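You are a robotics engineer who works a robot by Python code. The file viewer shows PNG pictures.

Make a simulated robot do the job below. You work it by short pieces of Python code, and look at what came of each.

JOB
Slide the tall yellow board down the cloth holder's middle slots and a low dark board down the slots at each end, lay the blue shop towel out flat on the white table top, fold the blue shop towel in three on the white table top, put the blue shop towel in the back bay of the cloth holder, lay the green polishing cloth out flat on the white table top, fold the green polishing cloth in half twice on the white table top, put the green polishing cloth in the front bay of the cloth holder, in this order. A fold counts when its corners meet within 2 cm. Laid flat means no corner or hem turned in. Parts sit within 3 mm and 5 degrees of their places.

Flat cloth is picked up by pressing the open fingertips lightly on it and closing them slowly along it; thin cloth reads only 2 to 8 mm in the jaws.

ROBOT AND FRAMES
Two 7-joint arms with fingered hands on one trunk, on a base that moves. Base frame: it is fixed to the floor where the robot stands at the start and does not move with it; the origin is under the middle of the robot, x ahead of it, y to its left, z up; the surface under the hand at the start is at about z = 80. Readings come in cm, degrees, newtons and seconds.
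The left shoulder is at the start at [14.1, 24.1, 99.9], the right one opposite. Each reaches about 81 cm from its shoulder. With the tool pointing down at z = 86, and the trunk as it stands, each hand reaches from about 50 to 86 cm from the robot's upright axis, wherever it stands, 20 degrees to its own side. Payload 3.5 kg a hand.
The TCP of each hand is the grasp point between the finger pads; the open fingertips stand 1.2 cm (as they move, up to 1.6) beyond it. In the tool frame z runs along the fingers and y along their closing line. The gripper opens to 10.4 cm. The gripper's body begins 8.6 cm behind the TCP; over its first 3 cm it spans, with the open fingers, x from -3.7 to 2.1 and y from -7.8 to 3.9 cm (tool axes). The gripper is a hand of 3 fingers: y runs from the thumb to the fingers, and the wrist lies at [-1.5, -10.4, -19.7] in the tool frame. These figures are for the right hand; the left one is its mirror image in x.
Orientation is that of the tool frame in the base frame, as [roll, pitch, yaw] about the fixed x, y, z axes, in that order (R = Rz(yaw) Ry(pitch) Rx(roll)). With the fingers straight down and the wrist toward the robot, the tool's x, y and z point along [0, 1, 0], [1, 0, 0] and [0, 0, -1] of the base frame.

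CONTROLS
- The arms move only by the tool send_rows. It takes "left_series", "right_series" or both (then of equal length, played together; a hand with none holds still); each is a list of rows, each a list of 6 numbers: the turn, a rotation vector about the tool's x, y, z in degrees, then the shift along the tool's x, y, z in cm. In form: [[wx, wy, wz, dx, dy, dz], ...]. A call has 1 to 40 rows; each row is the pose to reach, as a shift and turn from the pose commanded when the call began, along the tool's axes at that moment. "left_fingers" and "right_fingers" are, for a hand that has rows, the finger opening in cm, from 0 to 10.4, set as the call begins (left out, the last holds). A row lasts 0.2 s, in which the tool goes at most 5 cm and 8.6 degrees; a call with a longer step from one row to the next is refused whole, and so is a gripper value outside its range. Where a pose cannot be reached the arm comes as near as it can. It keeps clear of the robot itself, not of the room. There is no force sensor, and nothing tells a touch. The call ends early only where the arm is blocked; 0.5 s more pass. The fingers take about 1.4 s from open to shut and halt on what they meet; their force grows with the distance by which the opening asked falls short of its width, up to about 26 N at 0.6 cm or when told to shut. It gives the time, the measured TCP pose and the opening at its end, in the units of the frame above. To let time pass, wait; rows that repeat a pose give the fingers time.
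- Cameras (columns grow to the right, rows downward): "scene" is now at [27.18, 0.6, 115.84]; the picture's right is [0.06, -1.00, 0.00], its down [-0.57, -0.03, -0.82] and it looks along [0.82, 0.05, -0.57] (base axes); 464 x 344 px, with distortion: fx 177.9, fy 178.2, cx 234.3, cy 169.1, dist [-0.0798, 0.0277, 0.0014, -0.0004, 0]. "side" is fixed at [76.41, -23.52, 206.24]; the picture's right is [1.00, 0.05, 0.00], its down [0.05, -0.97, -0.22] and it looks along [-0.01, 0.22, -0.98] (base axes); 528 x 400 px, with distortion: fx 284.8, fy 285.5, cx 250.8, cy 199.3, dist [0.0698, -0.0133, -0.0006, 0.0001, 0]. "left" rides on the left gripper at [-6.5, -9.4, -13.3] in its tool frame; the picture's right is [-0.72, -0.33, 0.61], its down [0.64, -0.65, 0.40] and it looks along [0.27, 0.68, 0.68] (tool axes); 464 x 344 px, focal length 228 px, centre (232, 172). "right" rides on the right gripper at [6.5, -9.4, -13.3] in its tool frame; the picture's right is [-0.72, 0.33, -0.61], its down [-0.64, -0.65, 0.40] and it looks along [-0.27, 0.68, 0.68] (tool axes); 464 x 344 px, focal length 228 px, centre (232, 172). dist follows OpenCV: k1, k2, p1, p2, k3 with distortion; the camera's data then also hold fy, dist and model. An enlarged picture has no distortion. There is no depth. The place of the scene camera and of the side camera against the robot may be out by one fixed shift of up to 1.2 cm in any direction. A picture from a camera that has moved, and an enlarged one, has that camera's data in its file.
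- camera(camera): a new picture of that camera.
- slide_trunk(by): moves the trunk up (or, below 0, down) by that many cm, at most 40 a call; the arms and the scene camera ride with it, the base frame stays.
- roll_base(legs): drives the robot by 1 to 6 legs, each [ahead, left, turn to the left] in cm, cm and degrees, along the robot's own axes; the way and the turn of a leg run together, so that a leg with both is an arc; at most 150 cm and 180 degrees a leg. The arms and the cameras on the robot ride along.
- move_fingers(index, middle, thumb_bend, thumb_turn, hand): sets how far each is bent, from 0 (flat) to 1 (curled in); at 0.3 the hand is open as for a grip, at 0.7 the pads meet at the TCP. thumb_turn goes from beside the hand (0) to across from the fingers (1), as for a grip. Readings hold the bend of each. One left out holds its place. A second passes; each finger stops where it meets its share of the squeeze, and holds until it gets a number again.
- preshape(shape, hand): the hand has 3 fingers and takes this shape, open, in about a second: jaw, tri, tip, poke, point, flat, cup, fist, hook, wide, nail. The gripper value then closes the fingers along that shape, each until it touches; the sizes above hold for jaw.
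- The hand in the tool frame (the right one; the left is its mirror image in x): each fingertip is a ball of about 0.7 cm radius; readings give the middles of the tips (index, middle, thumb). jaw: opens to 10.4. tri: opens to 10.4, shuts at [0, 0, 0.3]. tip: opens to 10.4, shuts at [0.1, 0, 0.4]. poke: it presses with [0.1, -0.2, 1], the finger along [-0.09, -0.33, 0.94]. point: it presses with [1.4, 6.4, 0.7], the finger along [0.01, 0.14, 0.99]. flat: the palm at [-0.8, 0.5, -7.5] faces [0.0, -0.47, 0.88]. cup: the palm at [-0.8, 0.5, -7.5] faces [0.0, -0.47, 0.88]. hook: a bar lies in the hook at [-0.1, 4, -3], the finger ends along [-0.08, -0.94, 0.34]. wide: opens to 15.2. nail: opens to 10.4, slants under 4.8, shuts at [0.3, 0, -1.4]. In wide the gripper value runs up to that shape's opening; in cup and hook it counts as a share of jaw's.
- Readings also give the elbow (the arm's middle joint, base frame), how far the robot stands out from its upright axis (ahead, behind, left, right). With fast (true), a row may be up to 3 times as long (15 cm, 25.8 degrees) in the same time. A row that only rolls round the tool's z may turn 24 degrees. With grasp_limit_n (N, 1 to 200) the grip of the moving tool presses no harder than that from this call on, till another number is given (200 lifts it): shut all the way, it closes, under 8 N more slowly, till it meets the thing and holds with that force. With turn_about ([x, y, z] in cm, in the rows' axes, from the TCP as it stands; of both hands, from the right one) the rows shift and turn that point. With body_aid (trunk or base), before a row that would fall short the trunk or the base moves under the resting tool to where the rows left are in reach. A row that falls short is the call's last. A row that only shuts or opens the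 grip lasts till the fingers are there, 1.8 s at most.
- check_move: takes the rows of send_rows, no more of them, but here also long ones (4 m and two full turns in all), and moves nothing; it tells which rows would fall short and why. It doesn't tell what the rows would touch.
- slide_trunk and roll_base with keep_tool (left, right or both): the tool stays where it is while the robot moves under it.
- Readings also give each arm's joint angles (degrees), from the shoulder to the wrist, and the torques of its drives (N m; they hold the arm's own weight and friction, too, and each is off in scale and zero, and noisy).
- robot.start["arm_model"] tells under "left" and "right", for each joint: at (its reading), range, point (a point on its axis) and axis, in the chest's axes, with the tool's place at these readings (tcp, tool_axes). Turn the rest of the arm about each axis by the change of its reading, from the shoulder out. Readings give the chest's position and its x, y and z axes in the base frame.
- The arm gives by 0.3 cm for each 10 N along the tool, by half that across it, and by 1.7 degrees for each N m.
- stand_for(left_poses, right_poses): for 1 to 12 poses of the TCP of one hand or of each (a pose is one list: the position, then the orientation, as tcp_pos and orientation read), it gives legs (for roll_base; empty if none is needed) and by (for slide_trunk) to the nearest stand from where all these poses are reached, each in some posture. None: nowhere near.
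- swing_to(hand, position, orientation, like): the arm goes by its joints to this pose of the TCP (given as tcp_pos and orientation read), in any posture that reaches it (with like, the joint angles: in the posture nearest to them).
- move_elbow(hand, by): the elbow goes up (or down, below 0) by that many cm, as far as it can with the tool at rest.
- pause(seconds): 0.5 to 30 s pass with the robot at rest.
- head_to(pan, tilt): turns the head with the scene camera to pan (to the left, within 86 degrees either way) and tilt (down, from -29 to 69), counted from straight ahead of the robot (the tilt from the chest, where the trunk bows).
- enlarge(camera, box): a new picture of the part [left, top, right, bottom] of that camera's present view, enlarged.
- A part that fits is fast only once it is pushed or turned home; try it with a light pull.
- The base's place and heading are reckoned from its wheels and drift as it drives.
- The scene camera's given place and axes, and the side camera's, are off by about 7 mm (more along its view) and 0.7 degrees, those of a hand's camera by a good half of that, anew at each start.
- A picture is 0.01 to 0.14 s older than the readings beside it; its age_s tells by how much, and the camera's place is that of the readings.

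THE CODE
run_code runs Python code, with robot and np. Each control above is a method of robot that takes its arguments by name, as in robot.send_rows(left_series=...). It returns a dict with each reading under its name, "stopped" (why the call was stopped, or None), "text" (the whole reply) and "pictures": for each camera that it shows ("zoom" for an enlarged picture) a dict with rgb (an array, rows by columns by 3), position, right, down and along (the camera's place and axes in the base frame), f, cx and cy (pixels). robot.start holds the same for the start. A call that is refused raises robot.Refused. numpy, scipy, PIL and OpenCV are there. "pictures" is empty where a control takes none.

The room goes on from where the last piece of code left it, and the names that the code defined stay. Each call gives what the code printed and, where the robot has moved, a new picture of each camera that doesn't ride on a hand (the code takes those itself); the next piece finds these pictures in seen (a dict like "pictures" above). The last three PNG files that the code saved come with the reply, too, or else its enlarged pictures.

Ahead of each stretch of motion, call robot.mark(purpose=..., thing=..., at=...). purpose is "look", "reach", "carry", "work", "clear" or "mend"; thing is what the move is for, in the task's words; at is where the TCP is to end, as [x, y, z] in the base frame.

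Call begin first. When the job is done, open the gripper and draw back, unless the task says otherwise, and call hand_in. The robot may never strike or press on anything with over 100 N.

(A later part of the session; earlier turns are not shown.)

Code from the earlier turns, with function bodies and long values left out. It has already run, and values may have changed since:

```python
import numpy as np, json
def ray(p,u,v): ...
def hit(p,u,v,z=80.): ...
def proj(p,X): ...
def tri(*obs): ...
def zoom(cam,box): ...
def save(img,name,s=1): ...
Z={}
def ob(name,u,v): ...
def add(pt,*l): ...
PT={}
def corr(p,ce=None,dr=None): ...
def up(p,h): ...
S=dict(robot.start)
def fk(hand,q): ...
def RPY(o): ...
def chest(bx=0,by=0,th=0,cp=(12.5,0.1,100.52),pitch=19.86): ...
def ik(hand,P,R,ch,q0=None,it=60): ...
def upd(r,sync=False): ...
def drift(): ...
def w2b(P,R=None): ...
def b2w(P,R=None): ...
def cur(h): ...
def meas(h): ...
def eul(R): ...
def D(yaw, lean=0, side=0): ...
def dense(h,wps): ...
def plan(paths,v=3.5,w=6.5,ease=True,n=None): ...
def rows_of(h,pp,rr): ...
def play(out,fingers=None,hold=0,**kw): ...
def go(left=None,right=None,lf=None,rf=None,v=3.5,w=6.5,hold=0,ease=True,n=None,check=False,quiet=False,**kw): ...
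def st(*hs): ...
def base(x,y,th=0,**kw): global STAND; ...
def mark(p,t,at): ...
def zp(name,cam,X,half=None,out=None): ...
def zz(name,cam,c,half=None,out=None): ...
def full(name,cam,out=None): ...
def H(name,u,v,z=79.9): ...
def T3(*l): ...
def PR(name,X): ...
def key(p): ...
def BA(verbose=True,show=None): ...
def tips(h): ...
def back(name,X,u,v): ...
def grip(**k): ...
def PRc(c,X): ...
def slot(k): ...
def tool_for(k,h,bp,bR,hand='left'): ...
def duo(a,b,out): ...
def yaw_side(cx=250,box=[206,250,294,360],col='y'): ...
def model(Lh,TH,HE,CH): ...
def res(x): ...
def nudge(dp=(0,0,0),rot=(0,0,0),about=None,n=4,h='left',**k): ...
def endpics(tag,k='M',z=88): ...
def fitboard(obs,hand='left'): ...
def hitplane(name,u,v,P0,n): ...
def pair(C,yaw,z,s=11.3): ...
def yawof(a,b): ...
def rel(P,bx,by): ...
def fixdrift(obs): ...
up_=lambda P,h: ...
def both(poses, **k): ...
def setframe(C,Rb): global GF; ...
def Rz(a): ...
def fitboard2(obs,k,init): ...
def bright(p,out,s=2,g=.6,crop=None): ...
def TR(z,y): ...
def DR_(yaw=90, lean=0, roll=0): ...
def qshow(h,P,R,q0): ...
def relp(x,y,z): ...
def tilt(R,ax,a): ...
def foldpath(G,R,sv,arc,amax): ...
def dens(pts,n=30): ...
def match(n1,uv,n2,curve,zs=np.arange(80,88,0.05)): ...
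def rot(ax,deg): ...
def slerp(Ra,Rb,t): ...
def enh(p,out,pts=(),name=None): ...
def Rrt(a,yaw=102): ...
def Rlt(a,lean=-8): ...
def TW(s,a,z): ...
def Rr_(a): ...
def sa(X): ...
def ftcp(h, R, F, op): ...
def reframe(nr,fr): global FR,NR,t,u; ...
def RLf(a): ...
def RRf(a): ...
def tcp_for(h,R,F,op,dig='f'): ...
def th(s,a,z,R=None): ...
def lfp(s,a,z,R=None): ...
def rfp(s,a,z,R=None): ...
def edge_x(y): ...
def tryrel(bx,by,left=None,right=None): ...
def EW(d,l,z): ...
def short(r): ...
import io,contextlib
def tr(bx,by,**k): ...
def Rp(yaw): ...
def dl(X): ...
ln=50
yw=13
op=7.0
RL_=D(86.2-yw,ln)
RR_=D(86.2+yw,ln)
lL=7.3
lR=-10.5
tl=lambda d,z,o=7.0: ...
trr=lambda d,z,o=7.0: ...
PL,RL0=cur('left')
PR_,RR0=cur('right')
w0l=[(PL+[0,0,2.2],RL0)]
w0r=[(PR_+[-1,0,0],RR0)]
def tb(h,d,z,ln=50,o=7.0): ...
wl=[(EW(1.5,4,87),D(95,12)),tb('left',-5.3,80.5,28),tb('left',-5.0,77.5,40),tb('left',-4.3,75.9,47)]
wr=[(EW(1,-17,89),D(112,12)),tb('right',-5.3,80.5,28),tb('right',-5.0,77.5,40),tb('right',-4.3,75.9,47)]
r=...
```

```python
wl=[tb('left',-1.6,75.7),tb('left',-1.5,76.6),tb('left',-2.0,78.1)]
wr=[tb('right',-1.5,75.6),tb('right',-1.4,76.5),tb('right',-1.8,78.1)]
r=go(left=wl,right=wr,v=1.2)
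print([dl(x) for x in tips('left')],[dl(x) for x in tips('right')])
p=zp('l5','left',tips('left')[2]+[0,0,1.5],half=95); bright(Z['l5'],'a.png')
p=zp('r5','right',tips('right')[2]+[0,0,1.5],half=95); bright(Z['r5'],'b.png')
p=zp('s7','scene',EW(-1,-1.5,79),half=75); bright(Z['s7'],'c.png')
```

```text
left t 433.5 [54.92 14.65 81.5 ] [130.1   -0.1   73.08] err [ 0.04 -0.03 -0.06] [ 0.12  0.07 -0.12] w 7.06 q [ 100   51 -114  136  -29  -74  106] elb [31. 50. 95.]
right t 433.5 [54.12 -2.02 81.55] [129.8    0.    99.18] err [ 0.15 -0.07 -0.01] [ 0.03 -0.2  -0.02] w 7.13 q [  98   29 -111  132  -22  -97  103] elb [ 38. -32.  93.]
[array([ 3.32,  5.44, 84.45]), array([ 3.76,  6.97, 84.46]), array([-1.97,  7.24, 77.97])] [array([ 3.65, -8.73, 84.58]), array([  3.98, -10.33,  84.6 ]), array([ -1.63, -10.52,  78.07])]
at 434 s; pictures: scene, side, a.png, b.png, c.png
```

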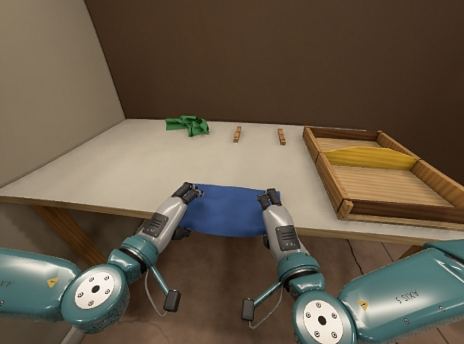

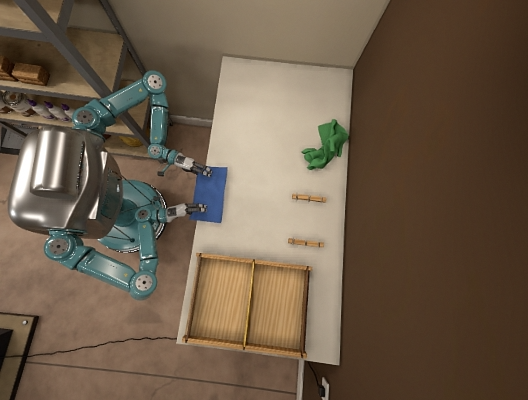

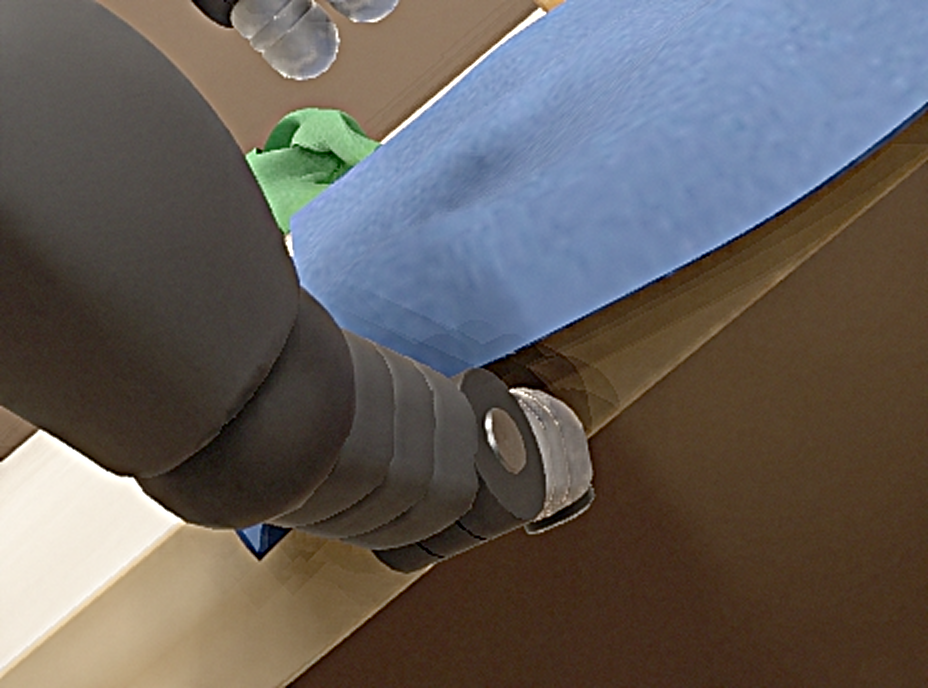

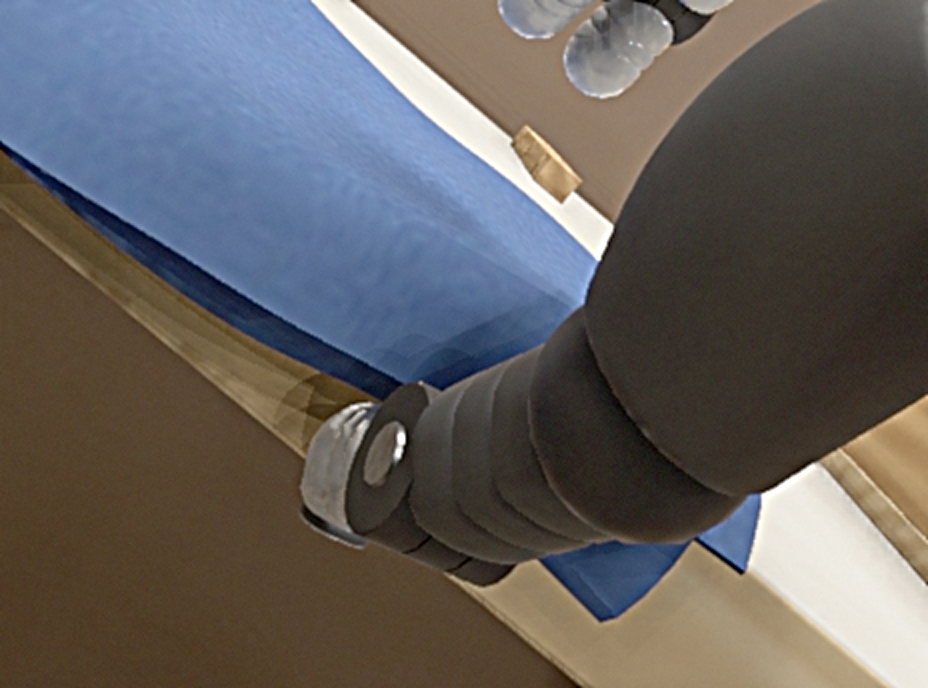

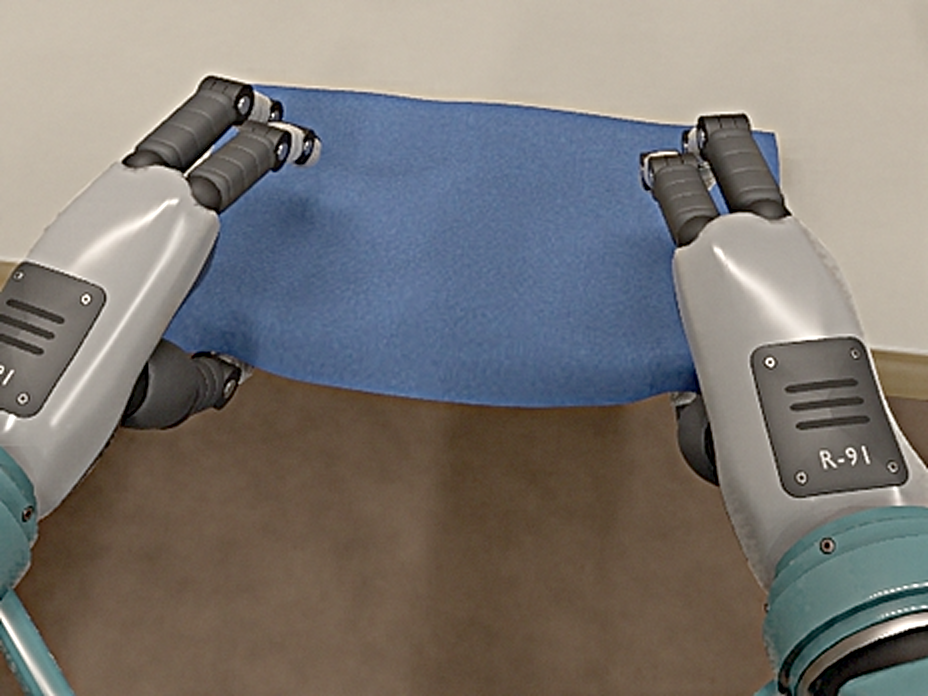

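```python
mark('reach','blue shop towel',tb('left',-2.0,80.3,50,0)[0])
r=go(left=[tb('left',-2.2,79.4,50,3.6)],right=[tb('right',-1.9,79.4,50,3.6)],lf=3.6,rf=3.6,n=2,ease=False)
print([dl(x) for x in tips('left')],[dl(x) for x in tips('right')])
p=zp('l5','left',tips('left')[2]+[0,0,1.5],half=95); bright(Z['l5'],'a.png')
p=zp('r5','right',tips('right')[2]+[0,0,1.5],half=95); bright(Z['r5'],'b.png')
```

```text
left t 434.6 [53.62 15.1  81.58] [130.1   -0.1   73.18] err [-0.01  0.1   0.02] [ 0.12  0.07 -0.02] w 3.87 q [  99   52 -114  139  -31  -75  105] elb [30. 51. 95.]
right t 434.6 [52.9  -2.   81.39] [129.8    0.    99.18] err [ 0.11  0.12 -0.17] [ 0.03 -0.2  -0.02] w 3.85 q [  98   29 -113  134  -22 -100  103] elb [ 38. -32.  93.]
[array([ 1.07,  6.03, 83.38]), array([ 1.29,  7.7 , 83.22]), array([-2.32,  7.5 , 79.17])] [array([ 1.39, -9.06, 83.18]), array([  1.82, -10.64,  83.06]), array([ -1.99, -10.43,  79.03])]
at 435 s; pictures: scene, side, a.png, b.png
```

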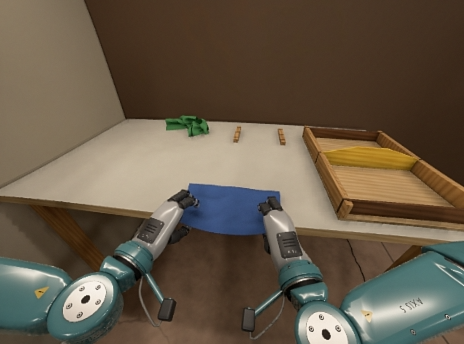

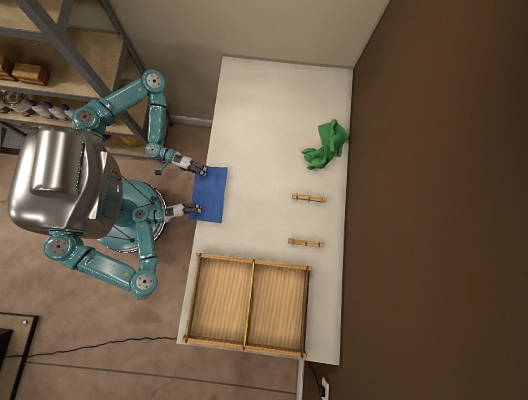

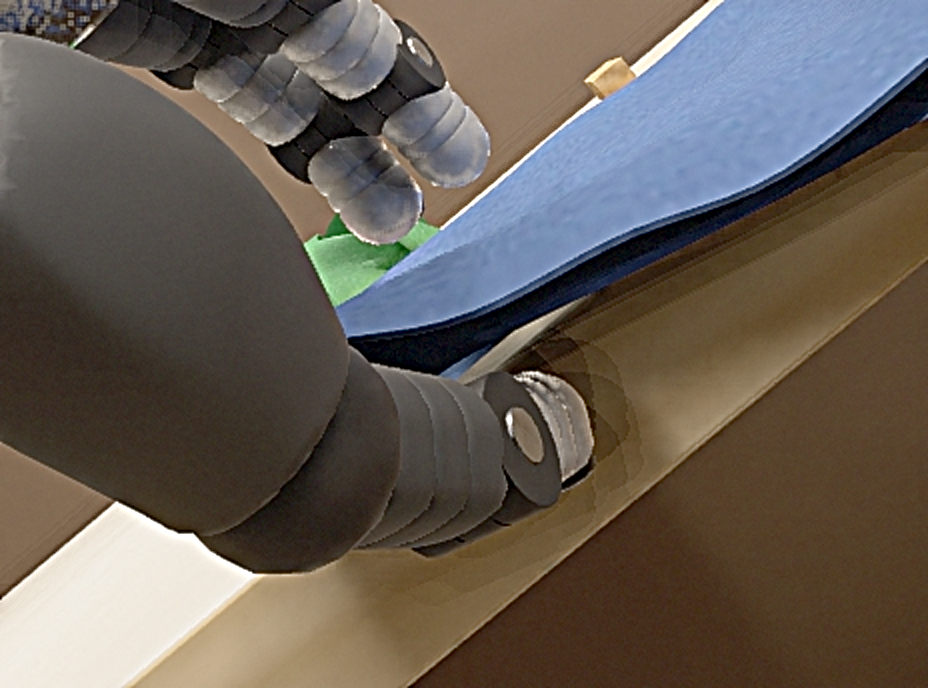

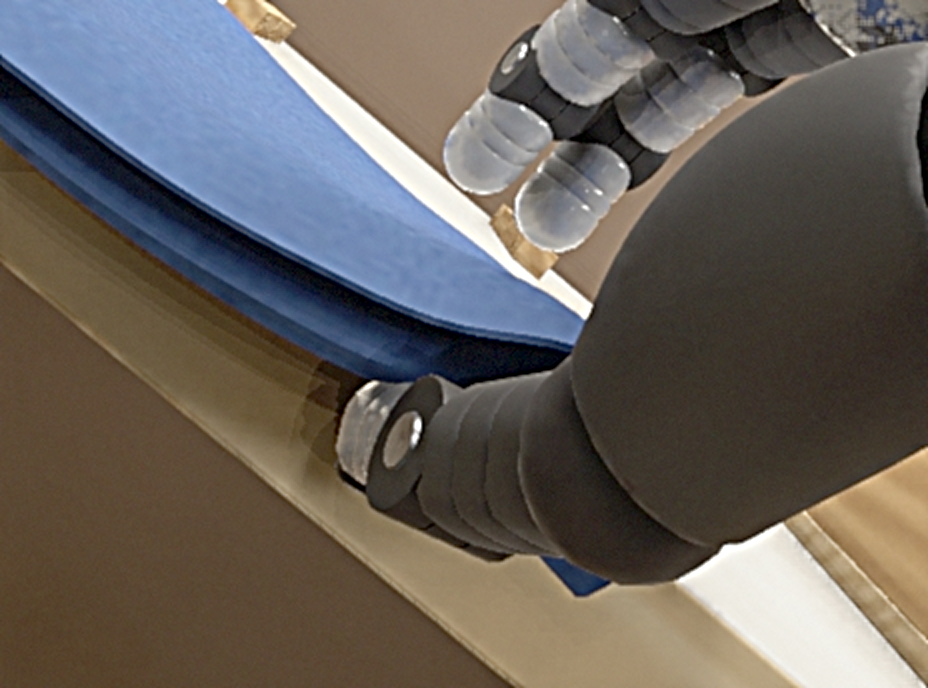

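```python
p=zp('l6','left',tips('right')[2]+[-1,0,1.5],half=50); bright(Z['l6'],'a.png')
p=zp('r6','right',tips('left')[2]+[-1,0,1.5],half=50); bright(Z['r6'],'b.png')
p=zp('d2','side',EW(2,-1.5,80),half=42); bright(Z['d2'],'c.png')
print(PR('l6',tips('right')[2]),PR('r6',tips('left')[2]))
```

```text
[[871.16 580.17]] [[-38.35 580.14]]
at 435 s; pictures: a.png, b.png, c.png
```

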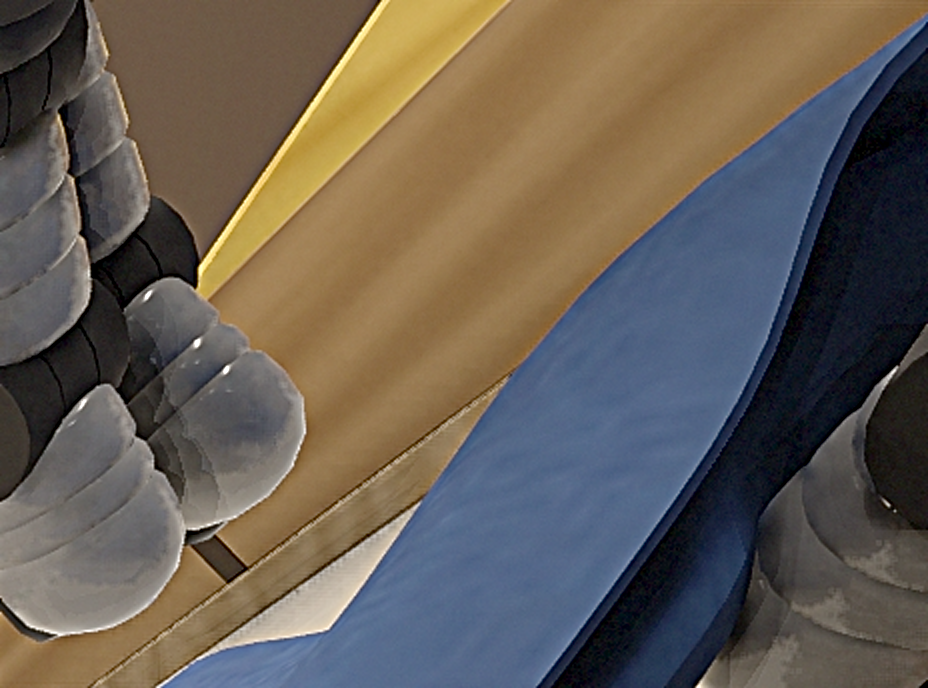

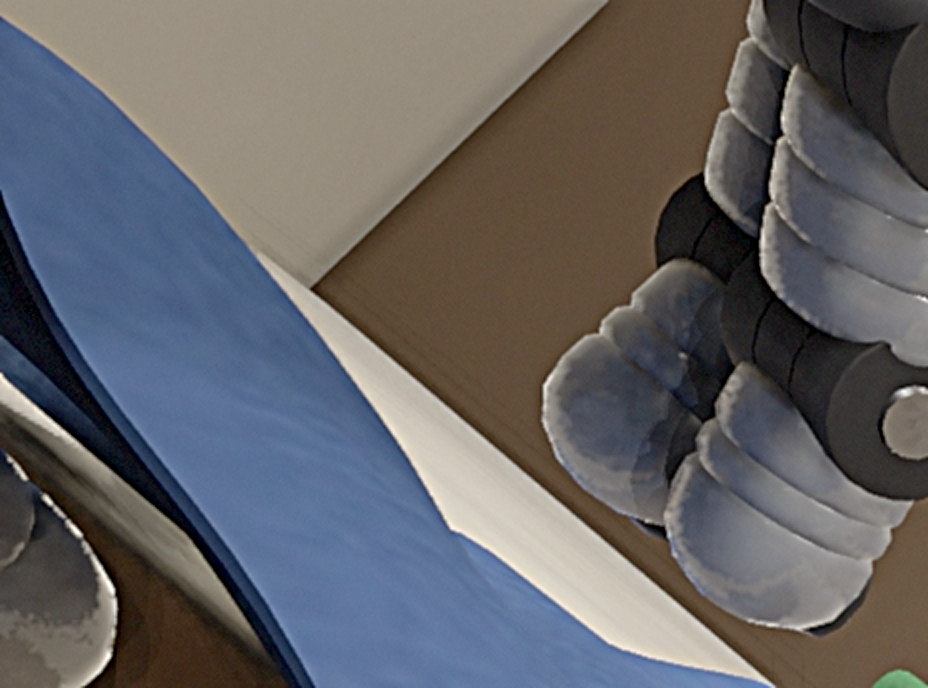

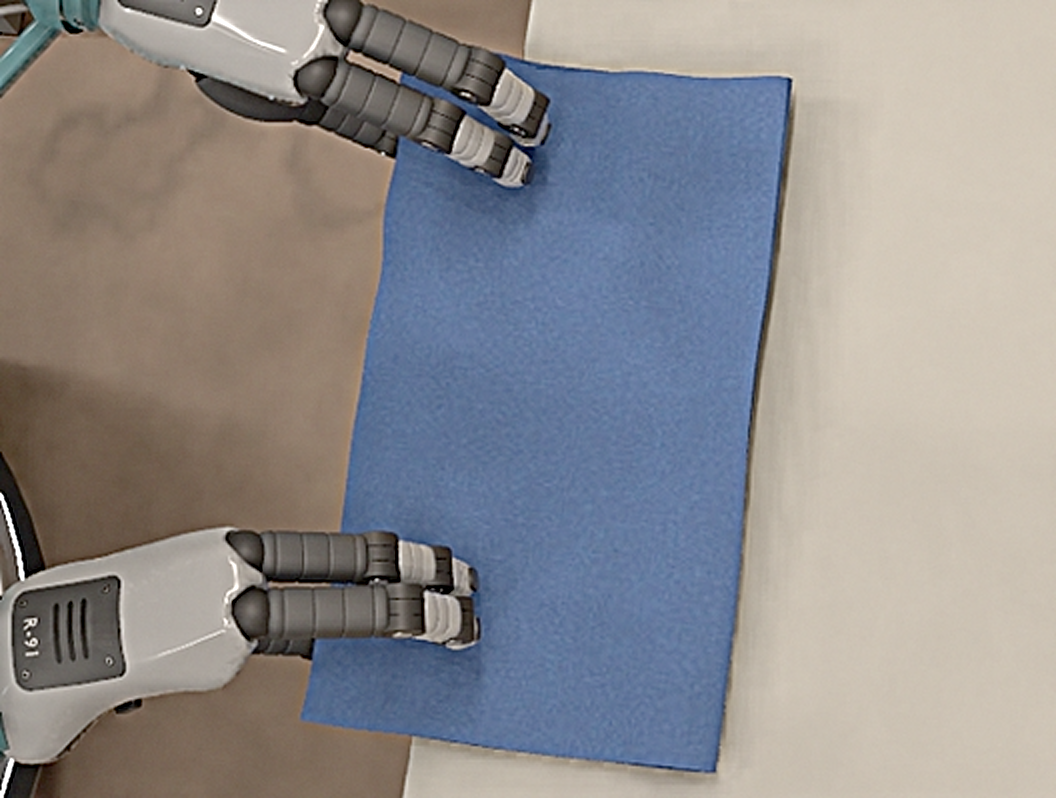

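```python
r=go(left=[tb('left',-1.9,80.3,50,0)],right=[tb('right',-1.7,80.3,50,0)],lf=0,rf=0,n=2,ease=False,hold=5)
print([dl(x) for x in tips('left')],[dl(x) for x in tips('right')])
p=zp('l5','left',tips('left')[2]+[0,0,1.0],half=110); bright(Z['l5'],'a.png')
p=zp('r5','right',tips('right')[2]+[0,0,1.0],half=110); bright(Z['r5'],'b.png')
p=zp('s7','scene',EW(-1,-1.5,79),half=75); bright(Z['s7'],'c.png')
```

```text
left t 437.1 [52.87 15.34 81.29] [129.7   -0.1   73.18] err [0.05 0.03 0.21] [ 0.01 -0.32 -0.02] w 0.0 q [  99   53 -116  140  -33  -77  106] elb [31. 50. 95.]
right t 437.1 [51.87 -2.34 81.28] [129.8    0.1   99.08] err [ 0.01 -0.03  0.2 ] [-0.07 -0.21 -0.12] w 0.01 q [  97   29 -113  135  -24 -101  103] elb [ 38. -32.  93.]
[array([-0.98,  6.29, 81.44]), array([-0.61,  8.21, 81.38]), array([-1.82,  7.18, 80.26])] [array([-0.84, -9.62, 81.43]), array([ -0.48, -11.37,  81.29]), array([ -1.95, -10.61,  80.07])]
at 438 s; pictures: scene, side, a.png, b.png, c.png
```

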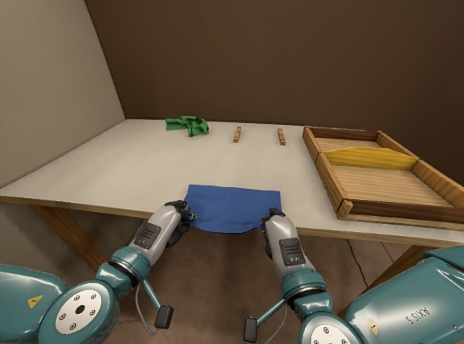

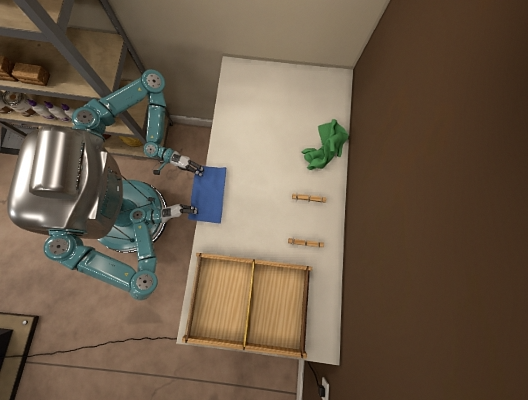

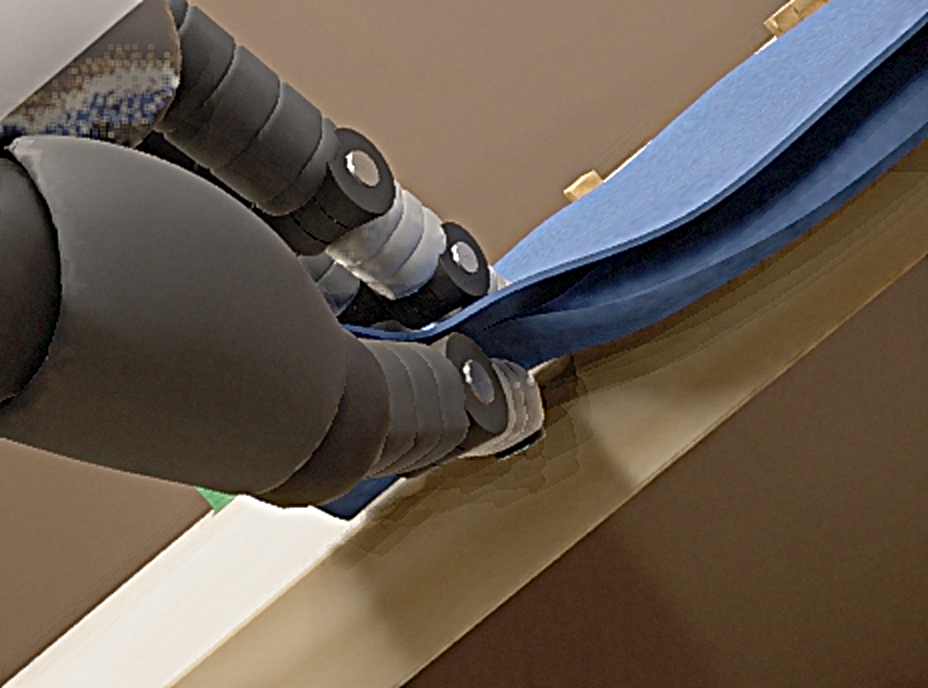

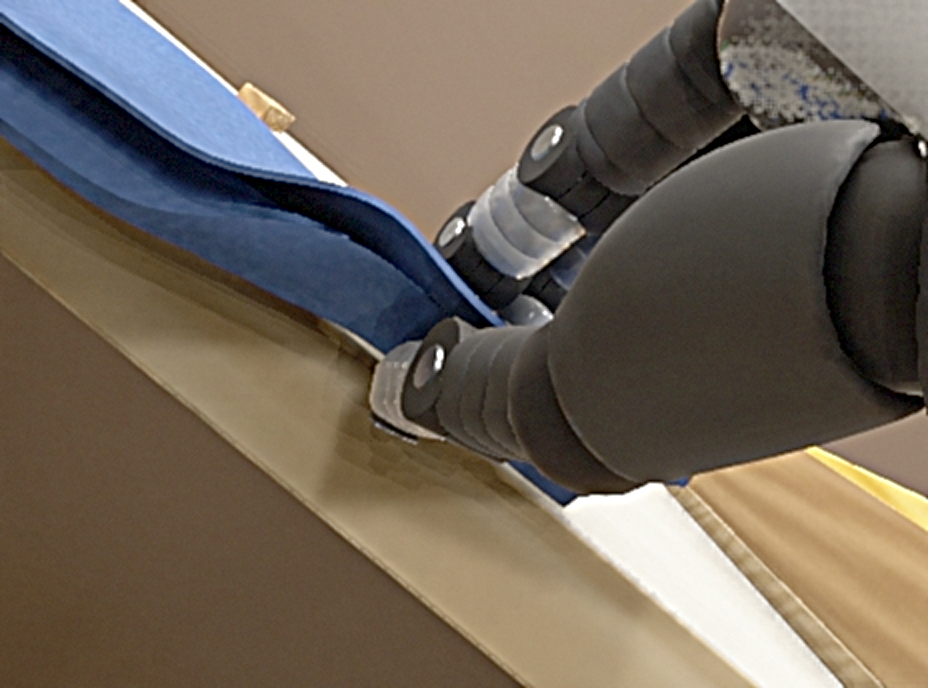

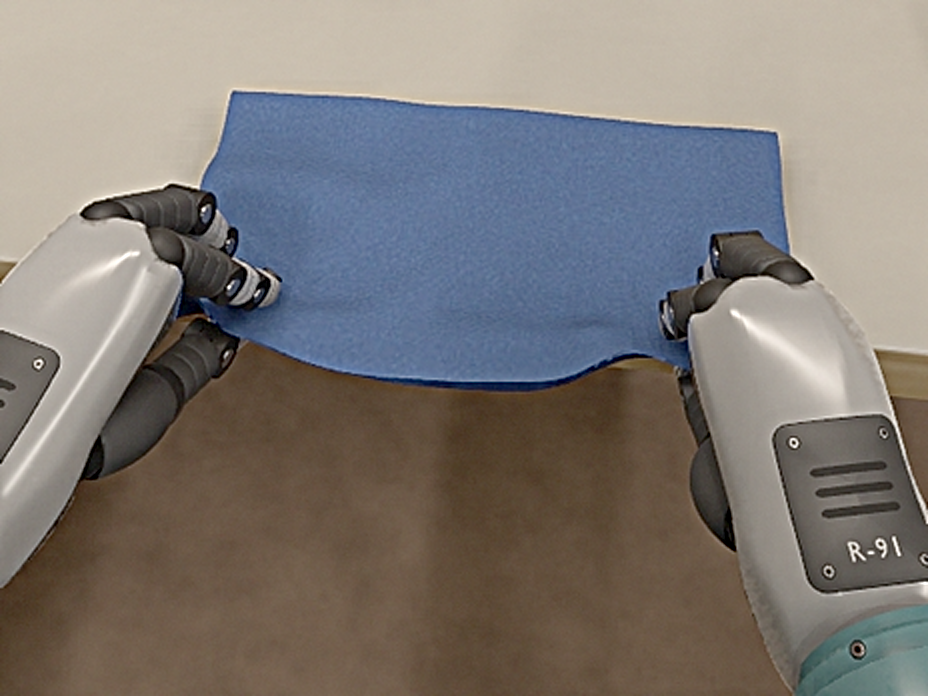

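```python
dL=dl(cur('left')[0]); dR=dl(cur('right')[0]); print(dL,dR)
prof=[(0.3,85.3,43),(4.2,90.3,32),(9,96.5,23),(14,104.5,18)]
wl=[(EW(d,dL[1],z),D(86.2-yw,ln)) for d,z,ln in prof]; wr=[(EW(d,dR[1],z),D(86.2+yw,ln)) for d,z,ln in prof]
r=go(left=wl,right=wr,check=True)
if 'every row' in r['text']:
    mark('carry','blue shop towel',wl[-1][0])
    r=go(left=wl,right=wr,v=2.4)
    p=full('l1','left'); bright(p,'a.png')
    p=full('r1','right'); bright(p,'b.png')
    p=zp('s7','scene',EW(15,-1.5,98),half=75); bright(Z['s7'],'c.png')
```

```text
[-1.59  7.23 81.08] [ -1.39 -10.43  81.08]
check 10 every row is in reach
left fingertips at the last pose, as now bent (base frame): [[67.9, 15.1, 104.1], [68.5, 17.0, 104.1], [66.8, 16.0, 103.7]]
right fingertips at the last pose, as now bent (base frame): [[67.2, -1.0, 104.2], [67.5, -2.5, 104.2], [65.9, -1.8, 103.8]]
left t 442.2 [ 68.53  14.46 104.5 ] [161.9    0.1   72.98] err [0.15 0.17 0.  ] [-0.12 -0.07 -0.22] w 0.0 q [141  32 -99  85  80 -57  44] elb [ 34.  42. 114.]
right t 442.2 [ 67.04  -3.42 104.43] [162.1    0.2   99.28] err [-0.17 -0.09 -0.07] [-0.21  0.07  0.08] w 0.01 q [129  22 -80  84  62 -76  54] elb [ 38. -28. 110.]
at 443 s; pictures: scene, side, a.png, b.png, c.png
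```

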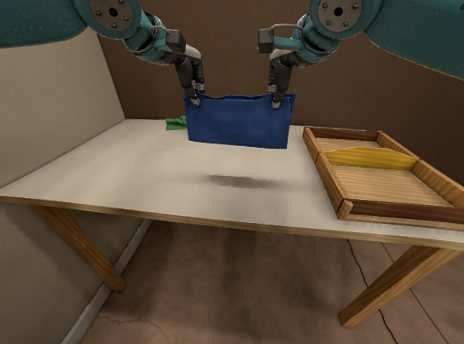

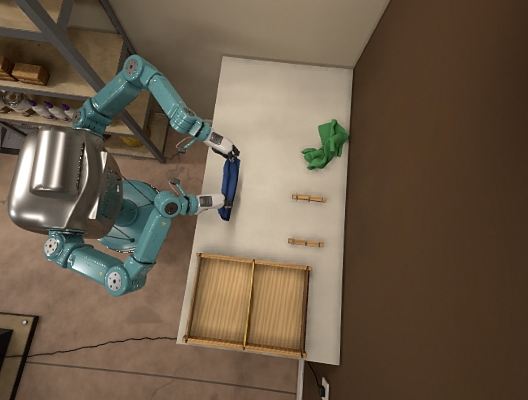

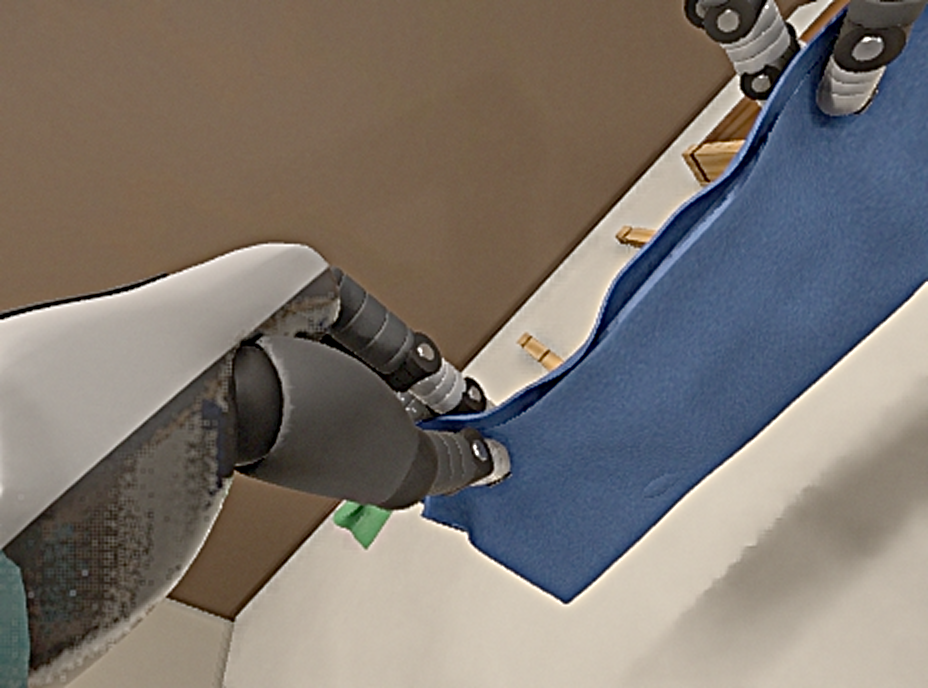

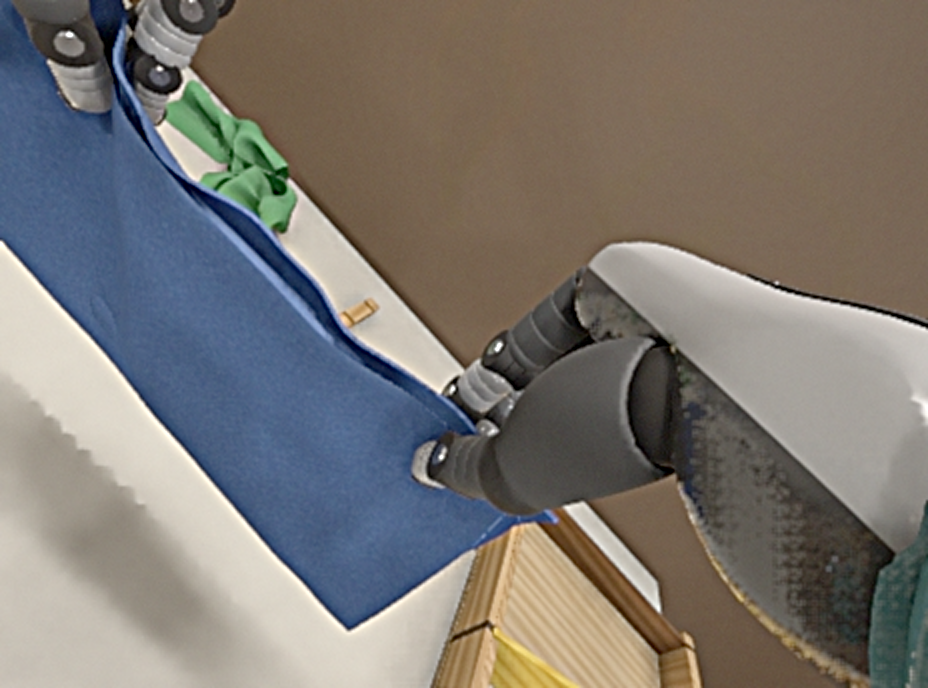

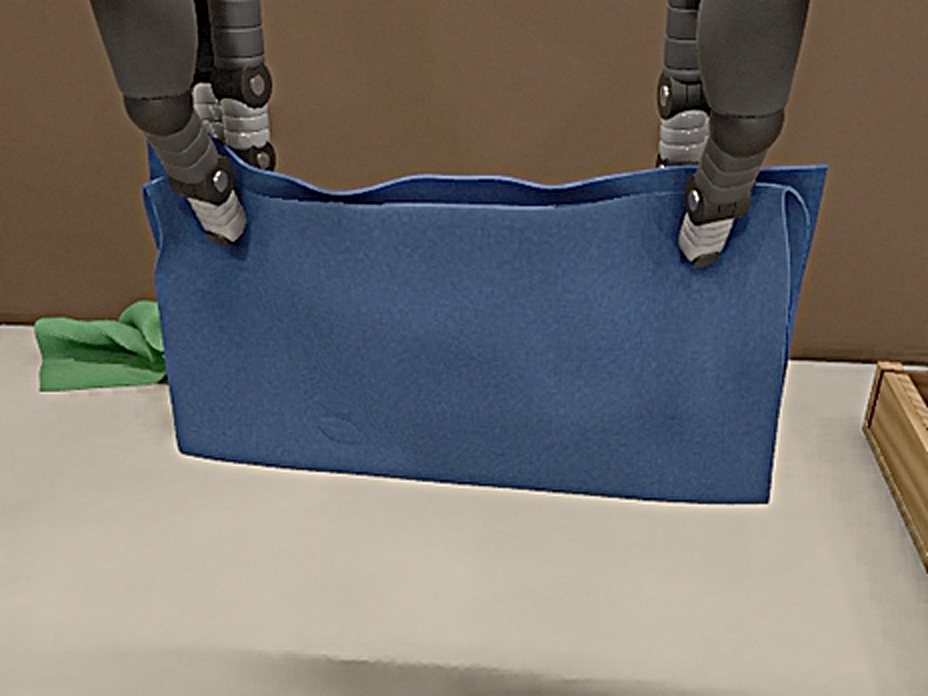

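```python
bl=T3(('s7',178,452),('l1',567,602))[0]; br=T3(('s7',769,502),('r1',349,629))[0]
print(bl,br,(bl+br)/2,(meas('left')[0]+meas('right')[0])/2)
b0=b2w(np.array([*S['robot x, y, heading'][:2],0])); print(b0)
mark('carry','blue shop towel',[93,-31,104.5])
pm=(bl+br)/2
base(23.0,b0[1]+(-39.9-pm[1]),0)
st()
p=full('s0','scene'); bright(p,'a.png')
p=zp('k1','scene',PT['LM'],half=30); bright(Z['k1'],'b.png')
p=zp('k2','scene',PT['RM'],half=30); bright(Z['k2'],'c.png')
print(PR('k1',PT['LM']),PR('k2',PT['RM']),{k:PR('s0',PT[k]) for k in ('LF','RF','LB','RB')})
```

```text
[68.99 18.25 93.38] [65.5  -7.31 93.49] [67.24  5.47 93.44] [ 67.78   5.52 104.47]
[-2.68  3.24  0.  ]
base [23.35, -40.25, 0.3] chest [35.5, -40.11, 100.88]
left t 445.9 [ 94.49 -30.17 104.36] [162.     0.    72.78] err [0. 0. 0.] [0. 0. 0.] w 0.0 q [141  32 -99  85  80 -57  44] elb [ 61.  -2. 114.]
right t 445.9 [ 93.03 -47.99 104.29] [161.9    0.    99.18] err [0. 0. 0.] [0. 0. 0.] w 0.01 q [129  23 -80  85  62 -76  55] elb [ 65. -73. 110.]
[[473.17 349.97]] [[450.86 339.83]] {'LF': array([[148.85, 669.96]]), 'RF': array([[709.72, 777.14]]), 'LB': array([[378.74, 308.92]]), 'RB': array([[586.68, 322.47]])}
at 447 s; pictures: scene, side, a.png, b.png, c.png
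```

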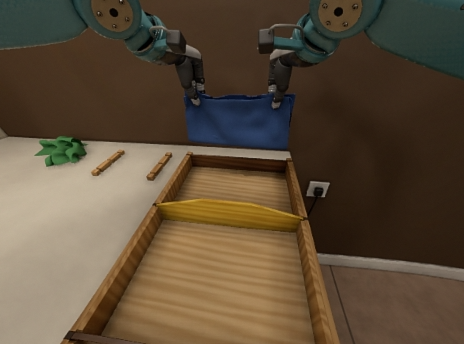

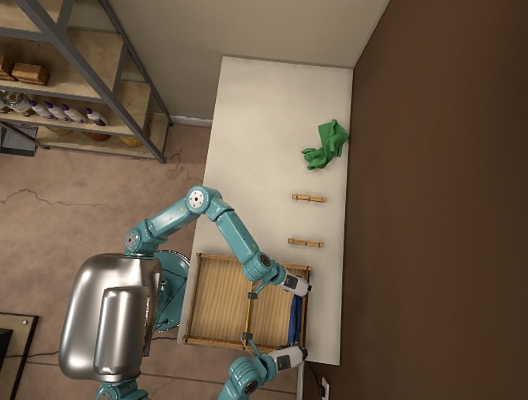

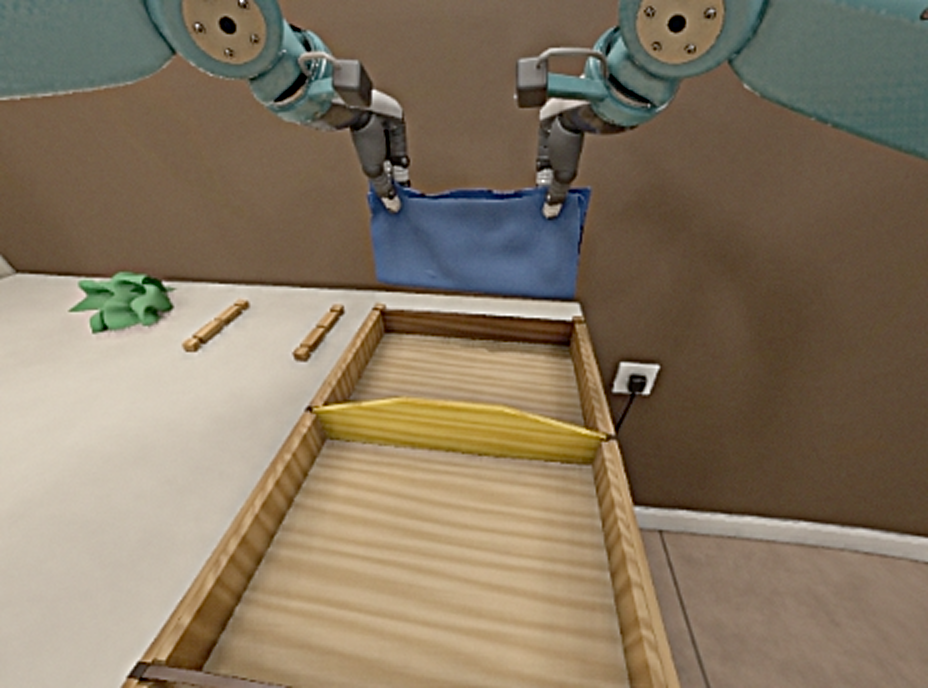

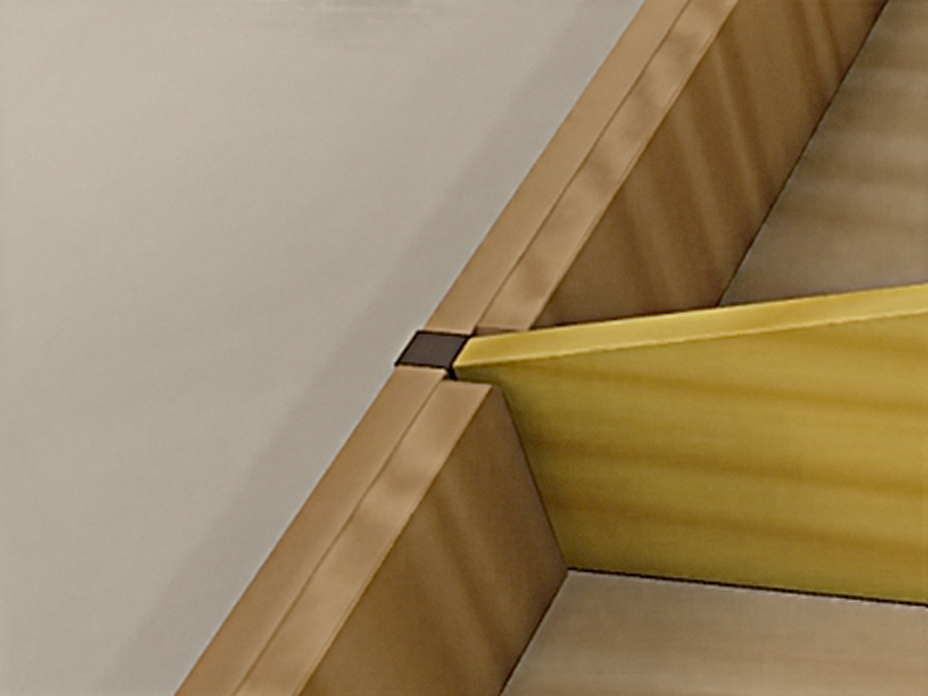

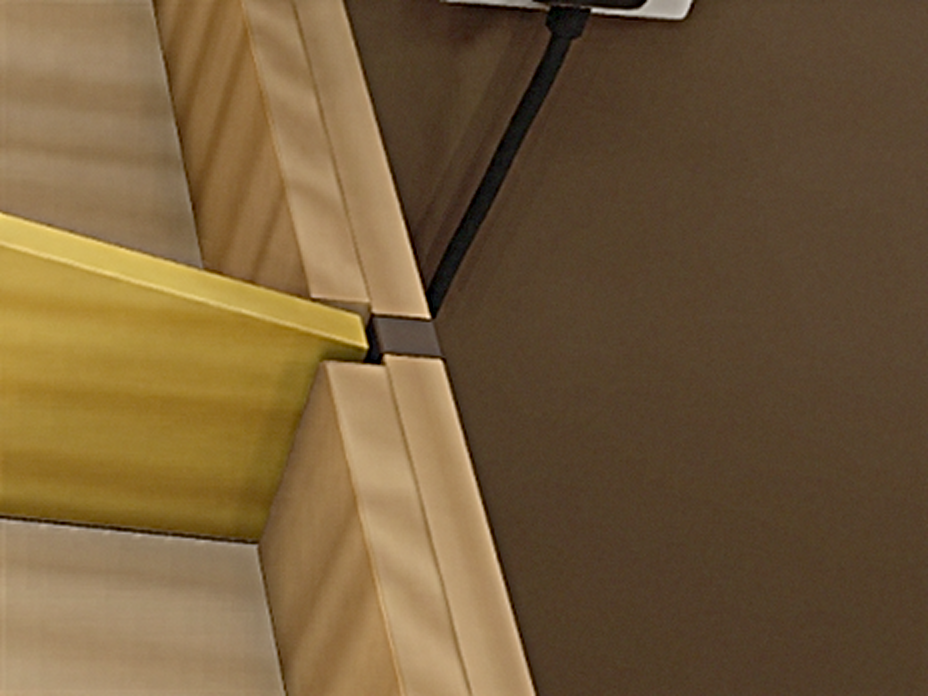

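```python
fixdrift([('LM','k1',433,349),('RM','k2',408,337),('LF','s0',143,671),('RB','s0',579,321)])
BM=(PT['LM']+PT['RM'])/2; bx_=np.array([np.cos(np.radians(-4.03)),np.sin(np.radians(-4.03)),0]); by_=np.array([-bx_[1],bx_[0],0])
def BW(e,l,z): return np.array([*(BM+bx_*e+by_*l)[:2],z])
def el(X): d=np.array(X)-BM; return np.round([d@bx_,d@by_,X[2]],2)
pl,pr=cur('left')[0],cur('right')[0]; print(el(pl),el(pr)); hw=np.linalg.norm(pl-pr)/2
def lay(e,z,ln,sk=0.15): return (BW(e-sk,hw,z),D(86-yw,ln)),(BW(e+sk,-hw,z),D(86+yw,ln))
pf=[(19.8,98,16),(19.7,92.6,14),(16.9,90.4,11)]
pf2=[(13.1,86.9,6),(10.1,84.0,2),(9.3,83.0,0)]
W=[lay(*a) for a in pf]; W2=[lay(*a,sk=0) for a in pf2]
r=go(left=[w[0] for w in W+W2],right=[w[1] for w in W+W2],check=True)
if 'every row' in r['text']:
    mark('carry','blue shop towel',W2[-1][0][0])
    r=go(left=[w[0] for w in W],right=[w[1] for w in W],v=2.0)
    p=full('l1','left'); bright(p,'a.png')
    p=full('r1','right'); bright(p,'b.png')
    p=zp('s7','scene',BW(15,0,86),half=70); bright(Z['s7'],'c.png')
```

```text
drift [ 0.66 -2.2  -0.93] [ 1.1  0.9 -0.5 -0.9 -3.4 -0.5  3.6  1.2  0.1 -0.6 -0.1]
[ 16.34   9.06 104.36] [ 16.1   -8.81 104.29]
check 10 every row is in reach
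left fingertips at the last pose, as now bent (base frame): [[87.3, -29.0, 82.6], [87.6, -27.0, 82.8], [86.2, -28.0, 82.7]]
right fingertips at the last pose, as now bent (base frame): [[86.6, -45.0, 82.6], [87.0, -46.6, 82.6], [85.3, -45.7, 82.7]]
left t 450.4 [ 94.76 -31.24  90.54] [168.7    0.    73.17] err [-0.15 -0.3   0.14] [-0.09 -0.29  0.17] w 0.0 q [ 130   32 -104   89   71  -52   52] elb [ 63.  -2. 109.]
right t 450.4 [ 94.   -48.78  90.42] [169.2    0.    99.07] err [0.06 0.01 0.02] [-0.03  0.2   0.07] w 0.01 q [116  24 -85  87  56 -71  59] elb [ 66. -74. 104.]
at 451 s; pictures: scene, side, a.png, b.png, c.png
```

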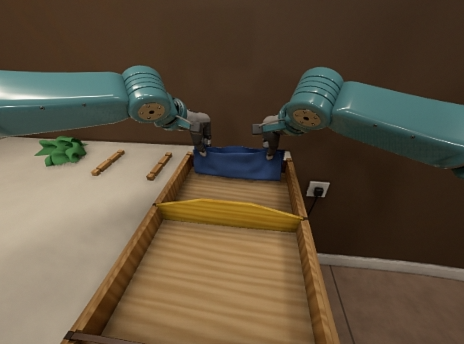

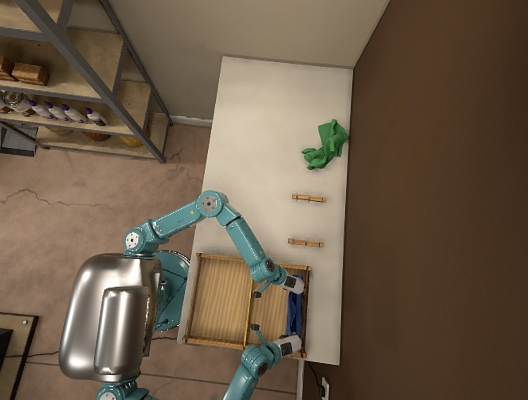

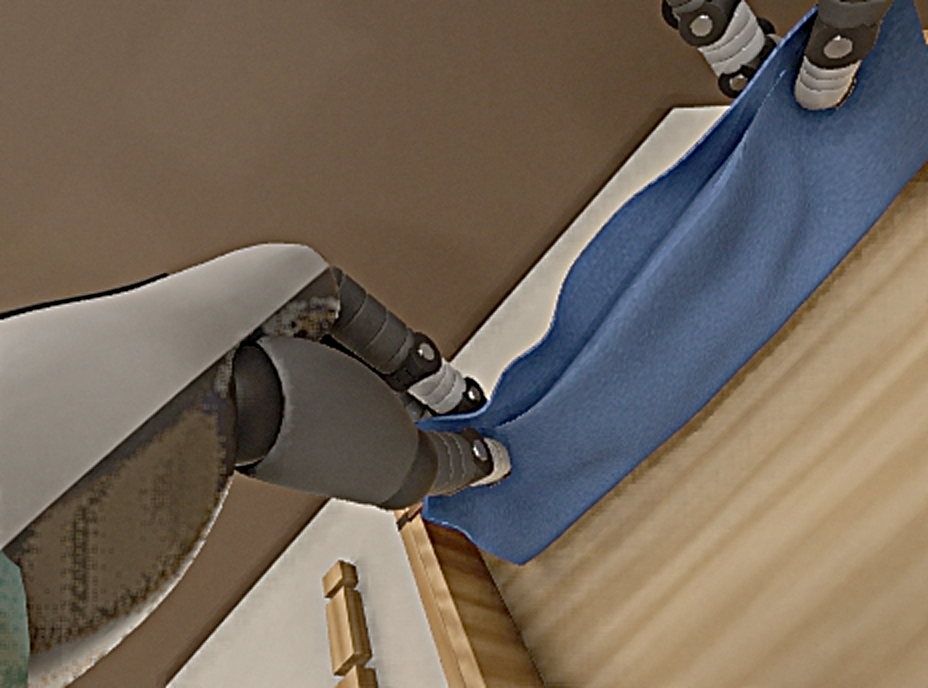

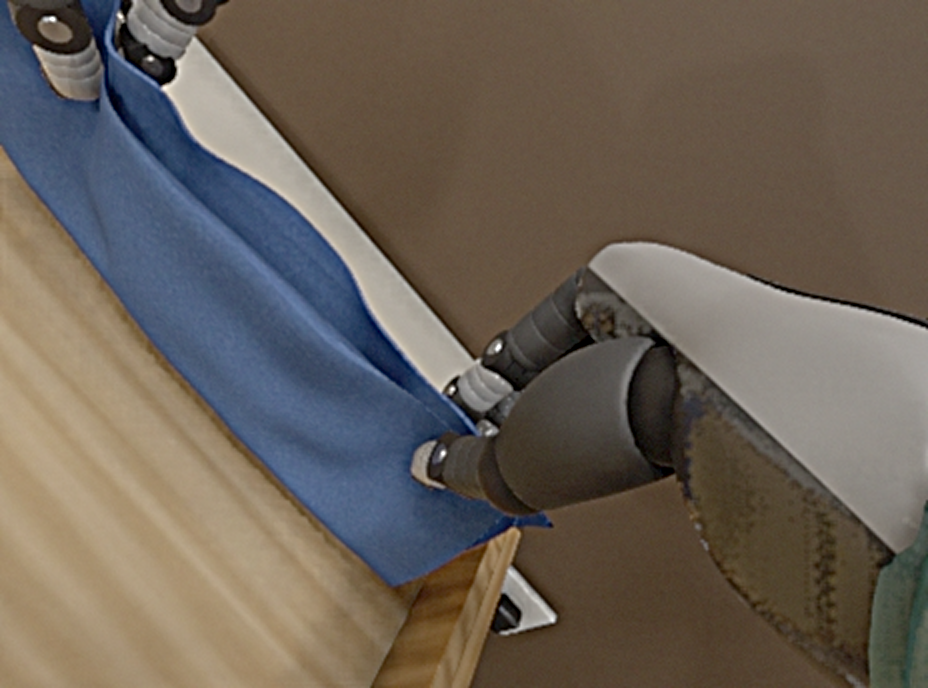

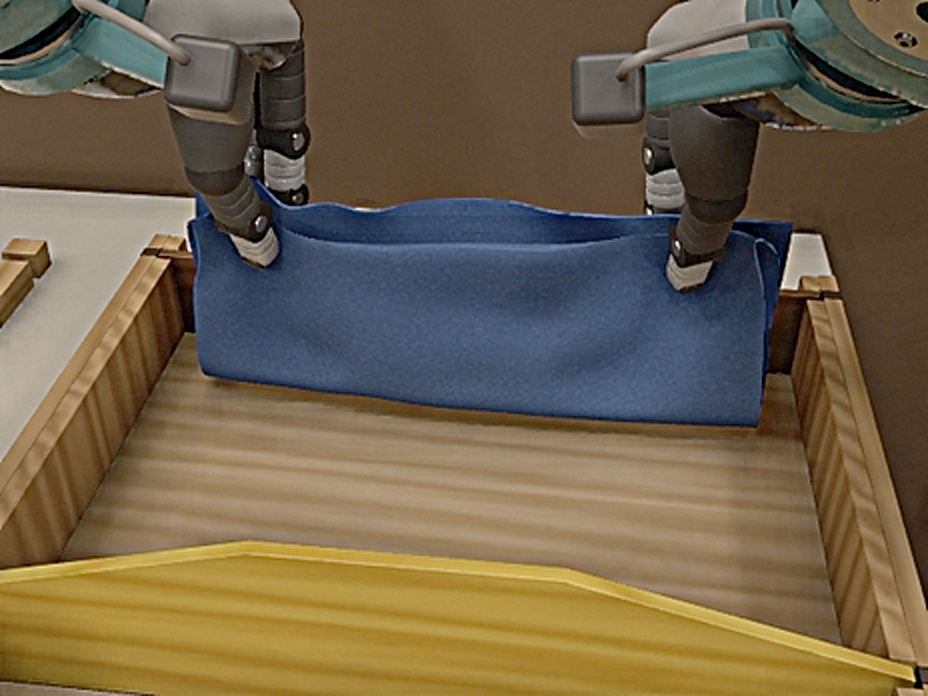

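```python
r=go(left=[w[0] for w in W2],right=[w[1] for w in W2],v=1.6)
p=full('l1','left'); bright(p,'a.png')
p=full('r1','right'); bright(p,'b.png')
p=zp('d2','side',BW(11,0,82),half=48); bright(Z['d2'],'c.png')
```

```text
left t 452.8 [ 87.49 -30.76  83.13] [179.7    0.1   73.27] err [ 0.02 -0.34  0.13] [-0.18 -0.26  0.27] w 0.0 q [ 127   36 -108  102   71  -57   59] elb [ 63.  -0. 107.]
right t 452.8 [ 86.15 -48.25  83.1 ] [-179.7    -0.1    99.07] err [-0.07  0.    0.1 ] [0.05 0.31 0.07] w 0.01 q [112  26 -87 100  59 -77  67] elb [ 66. -75. 101.]
at 453 s; pictures: scene, side, a.png, b.png, c.png
```

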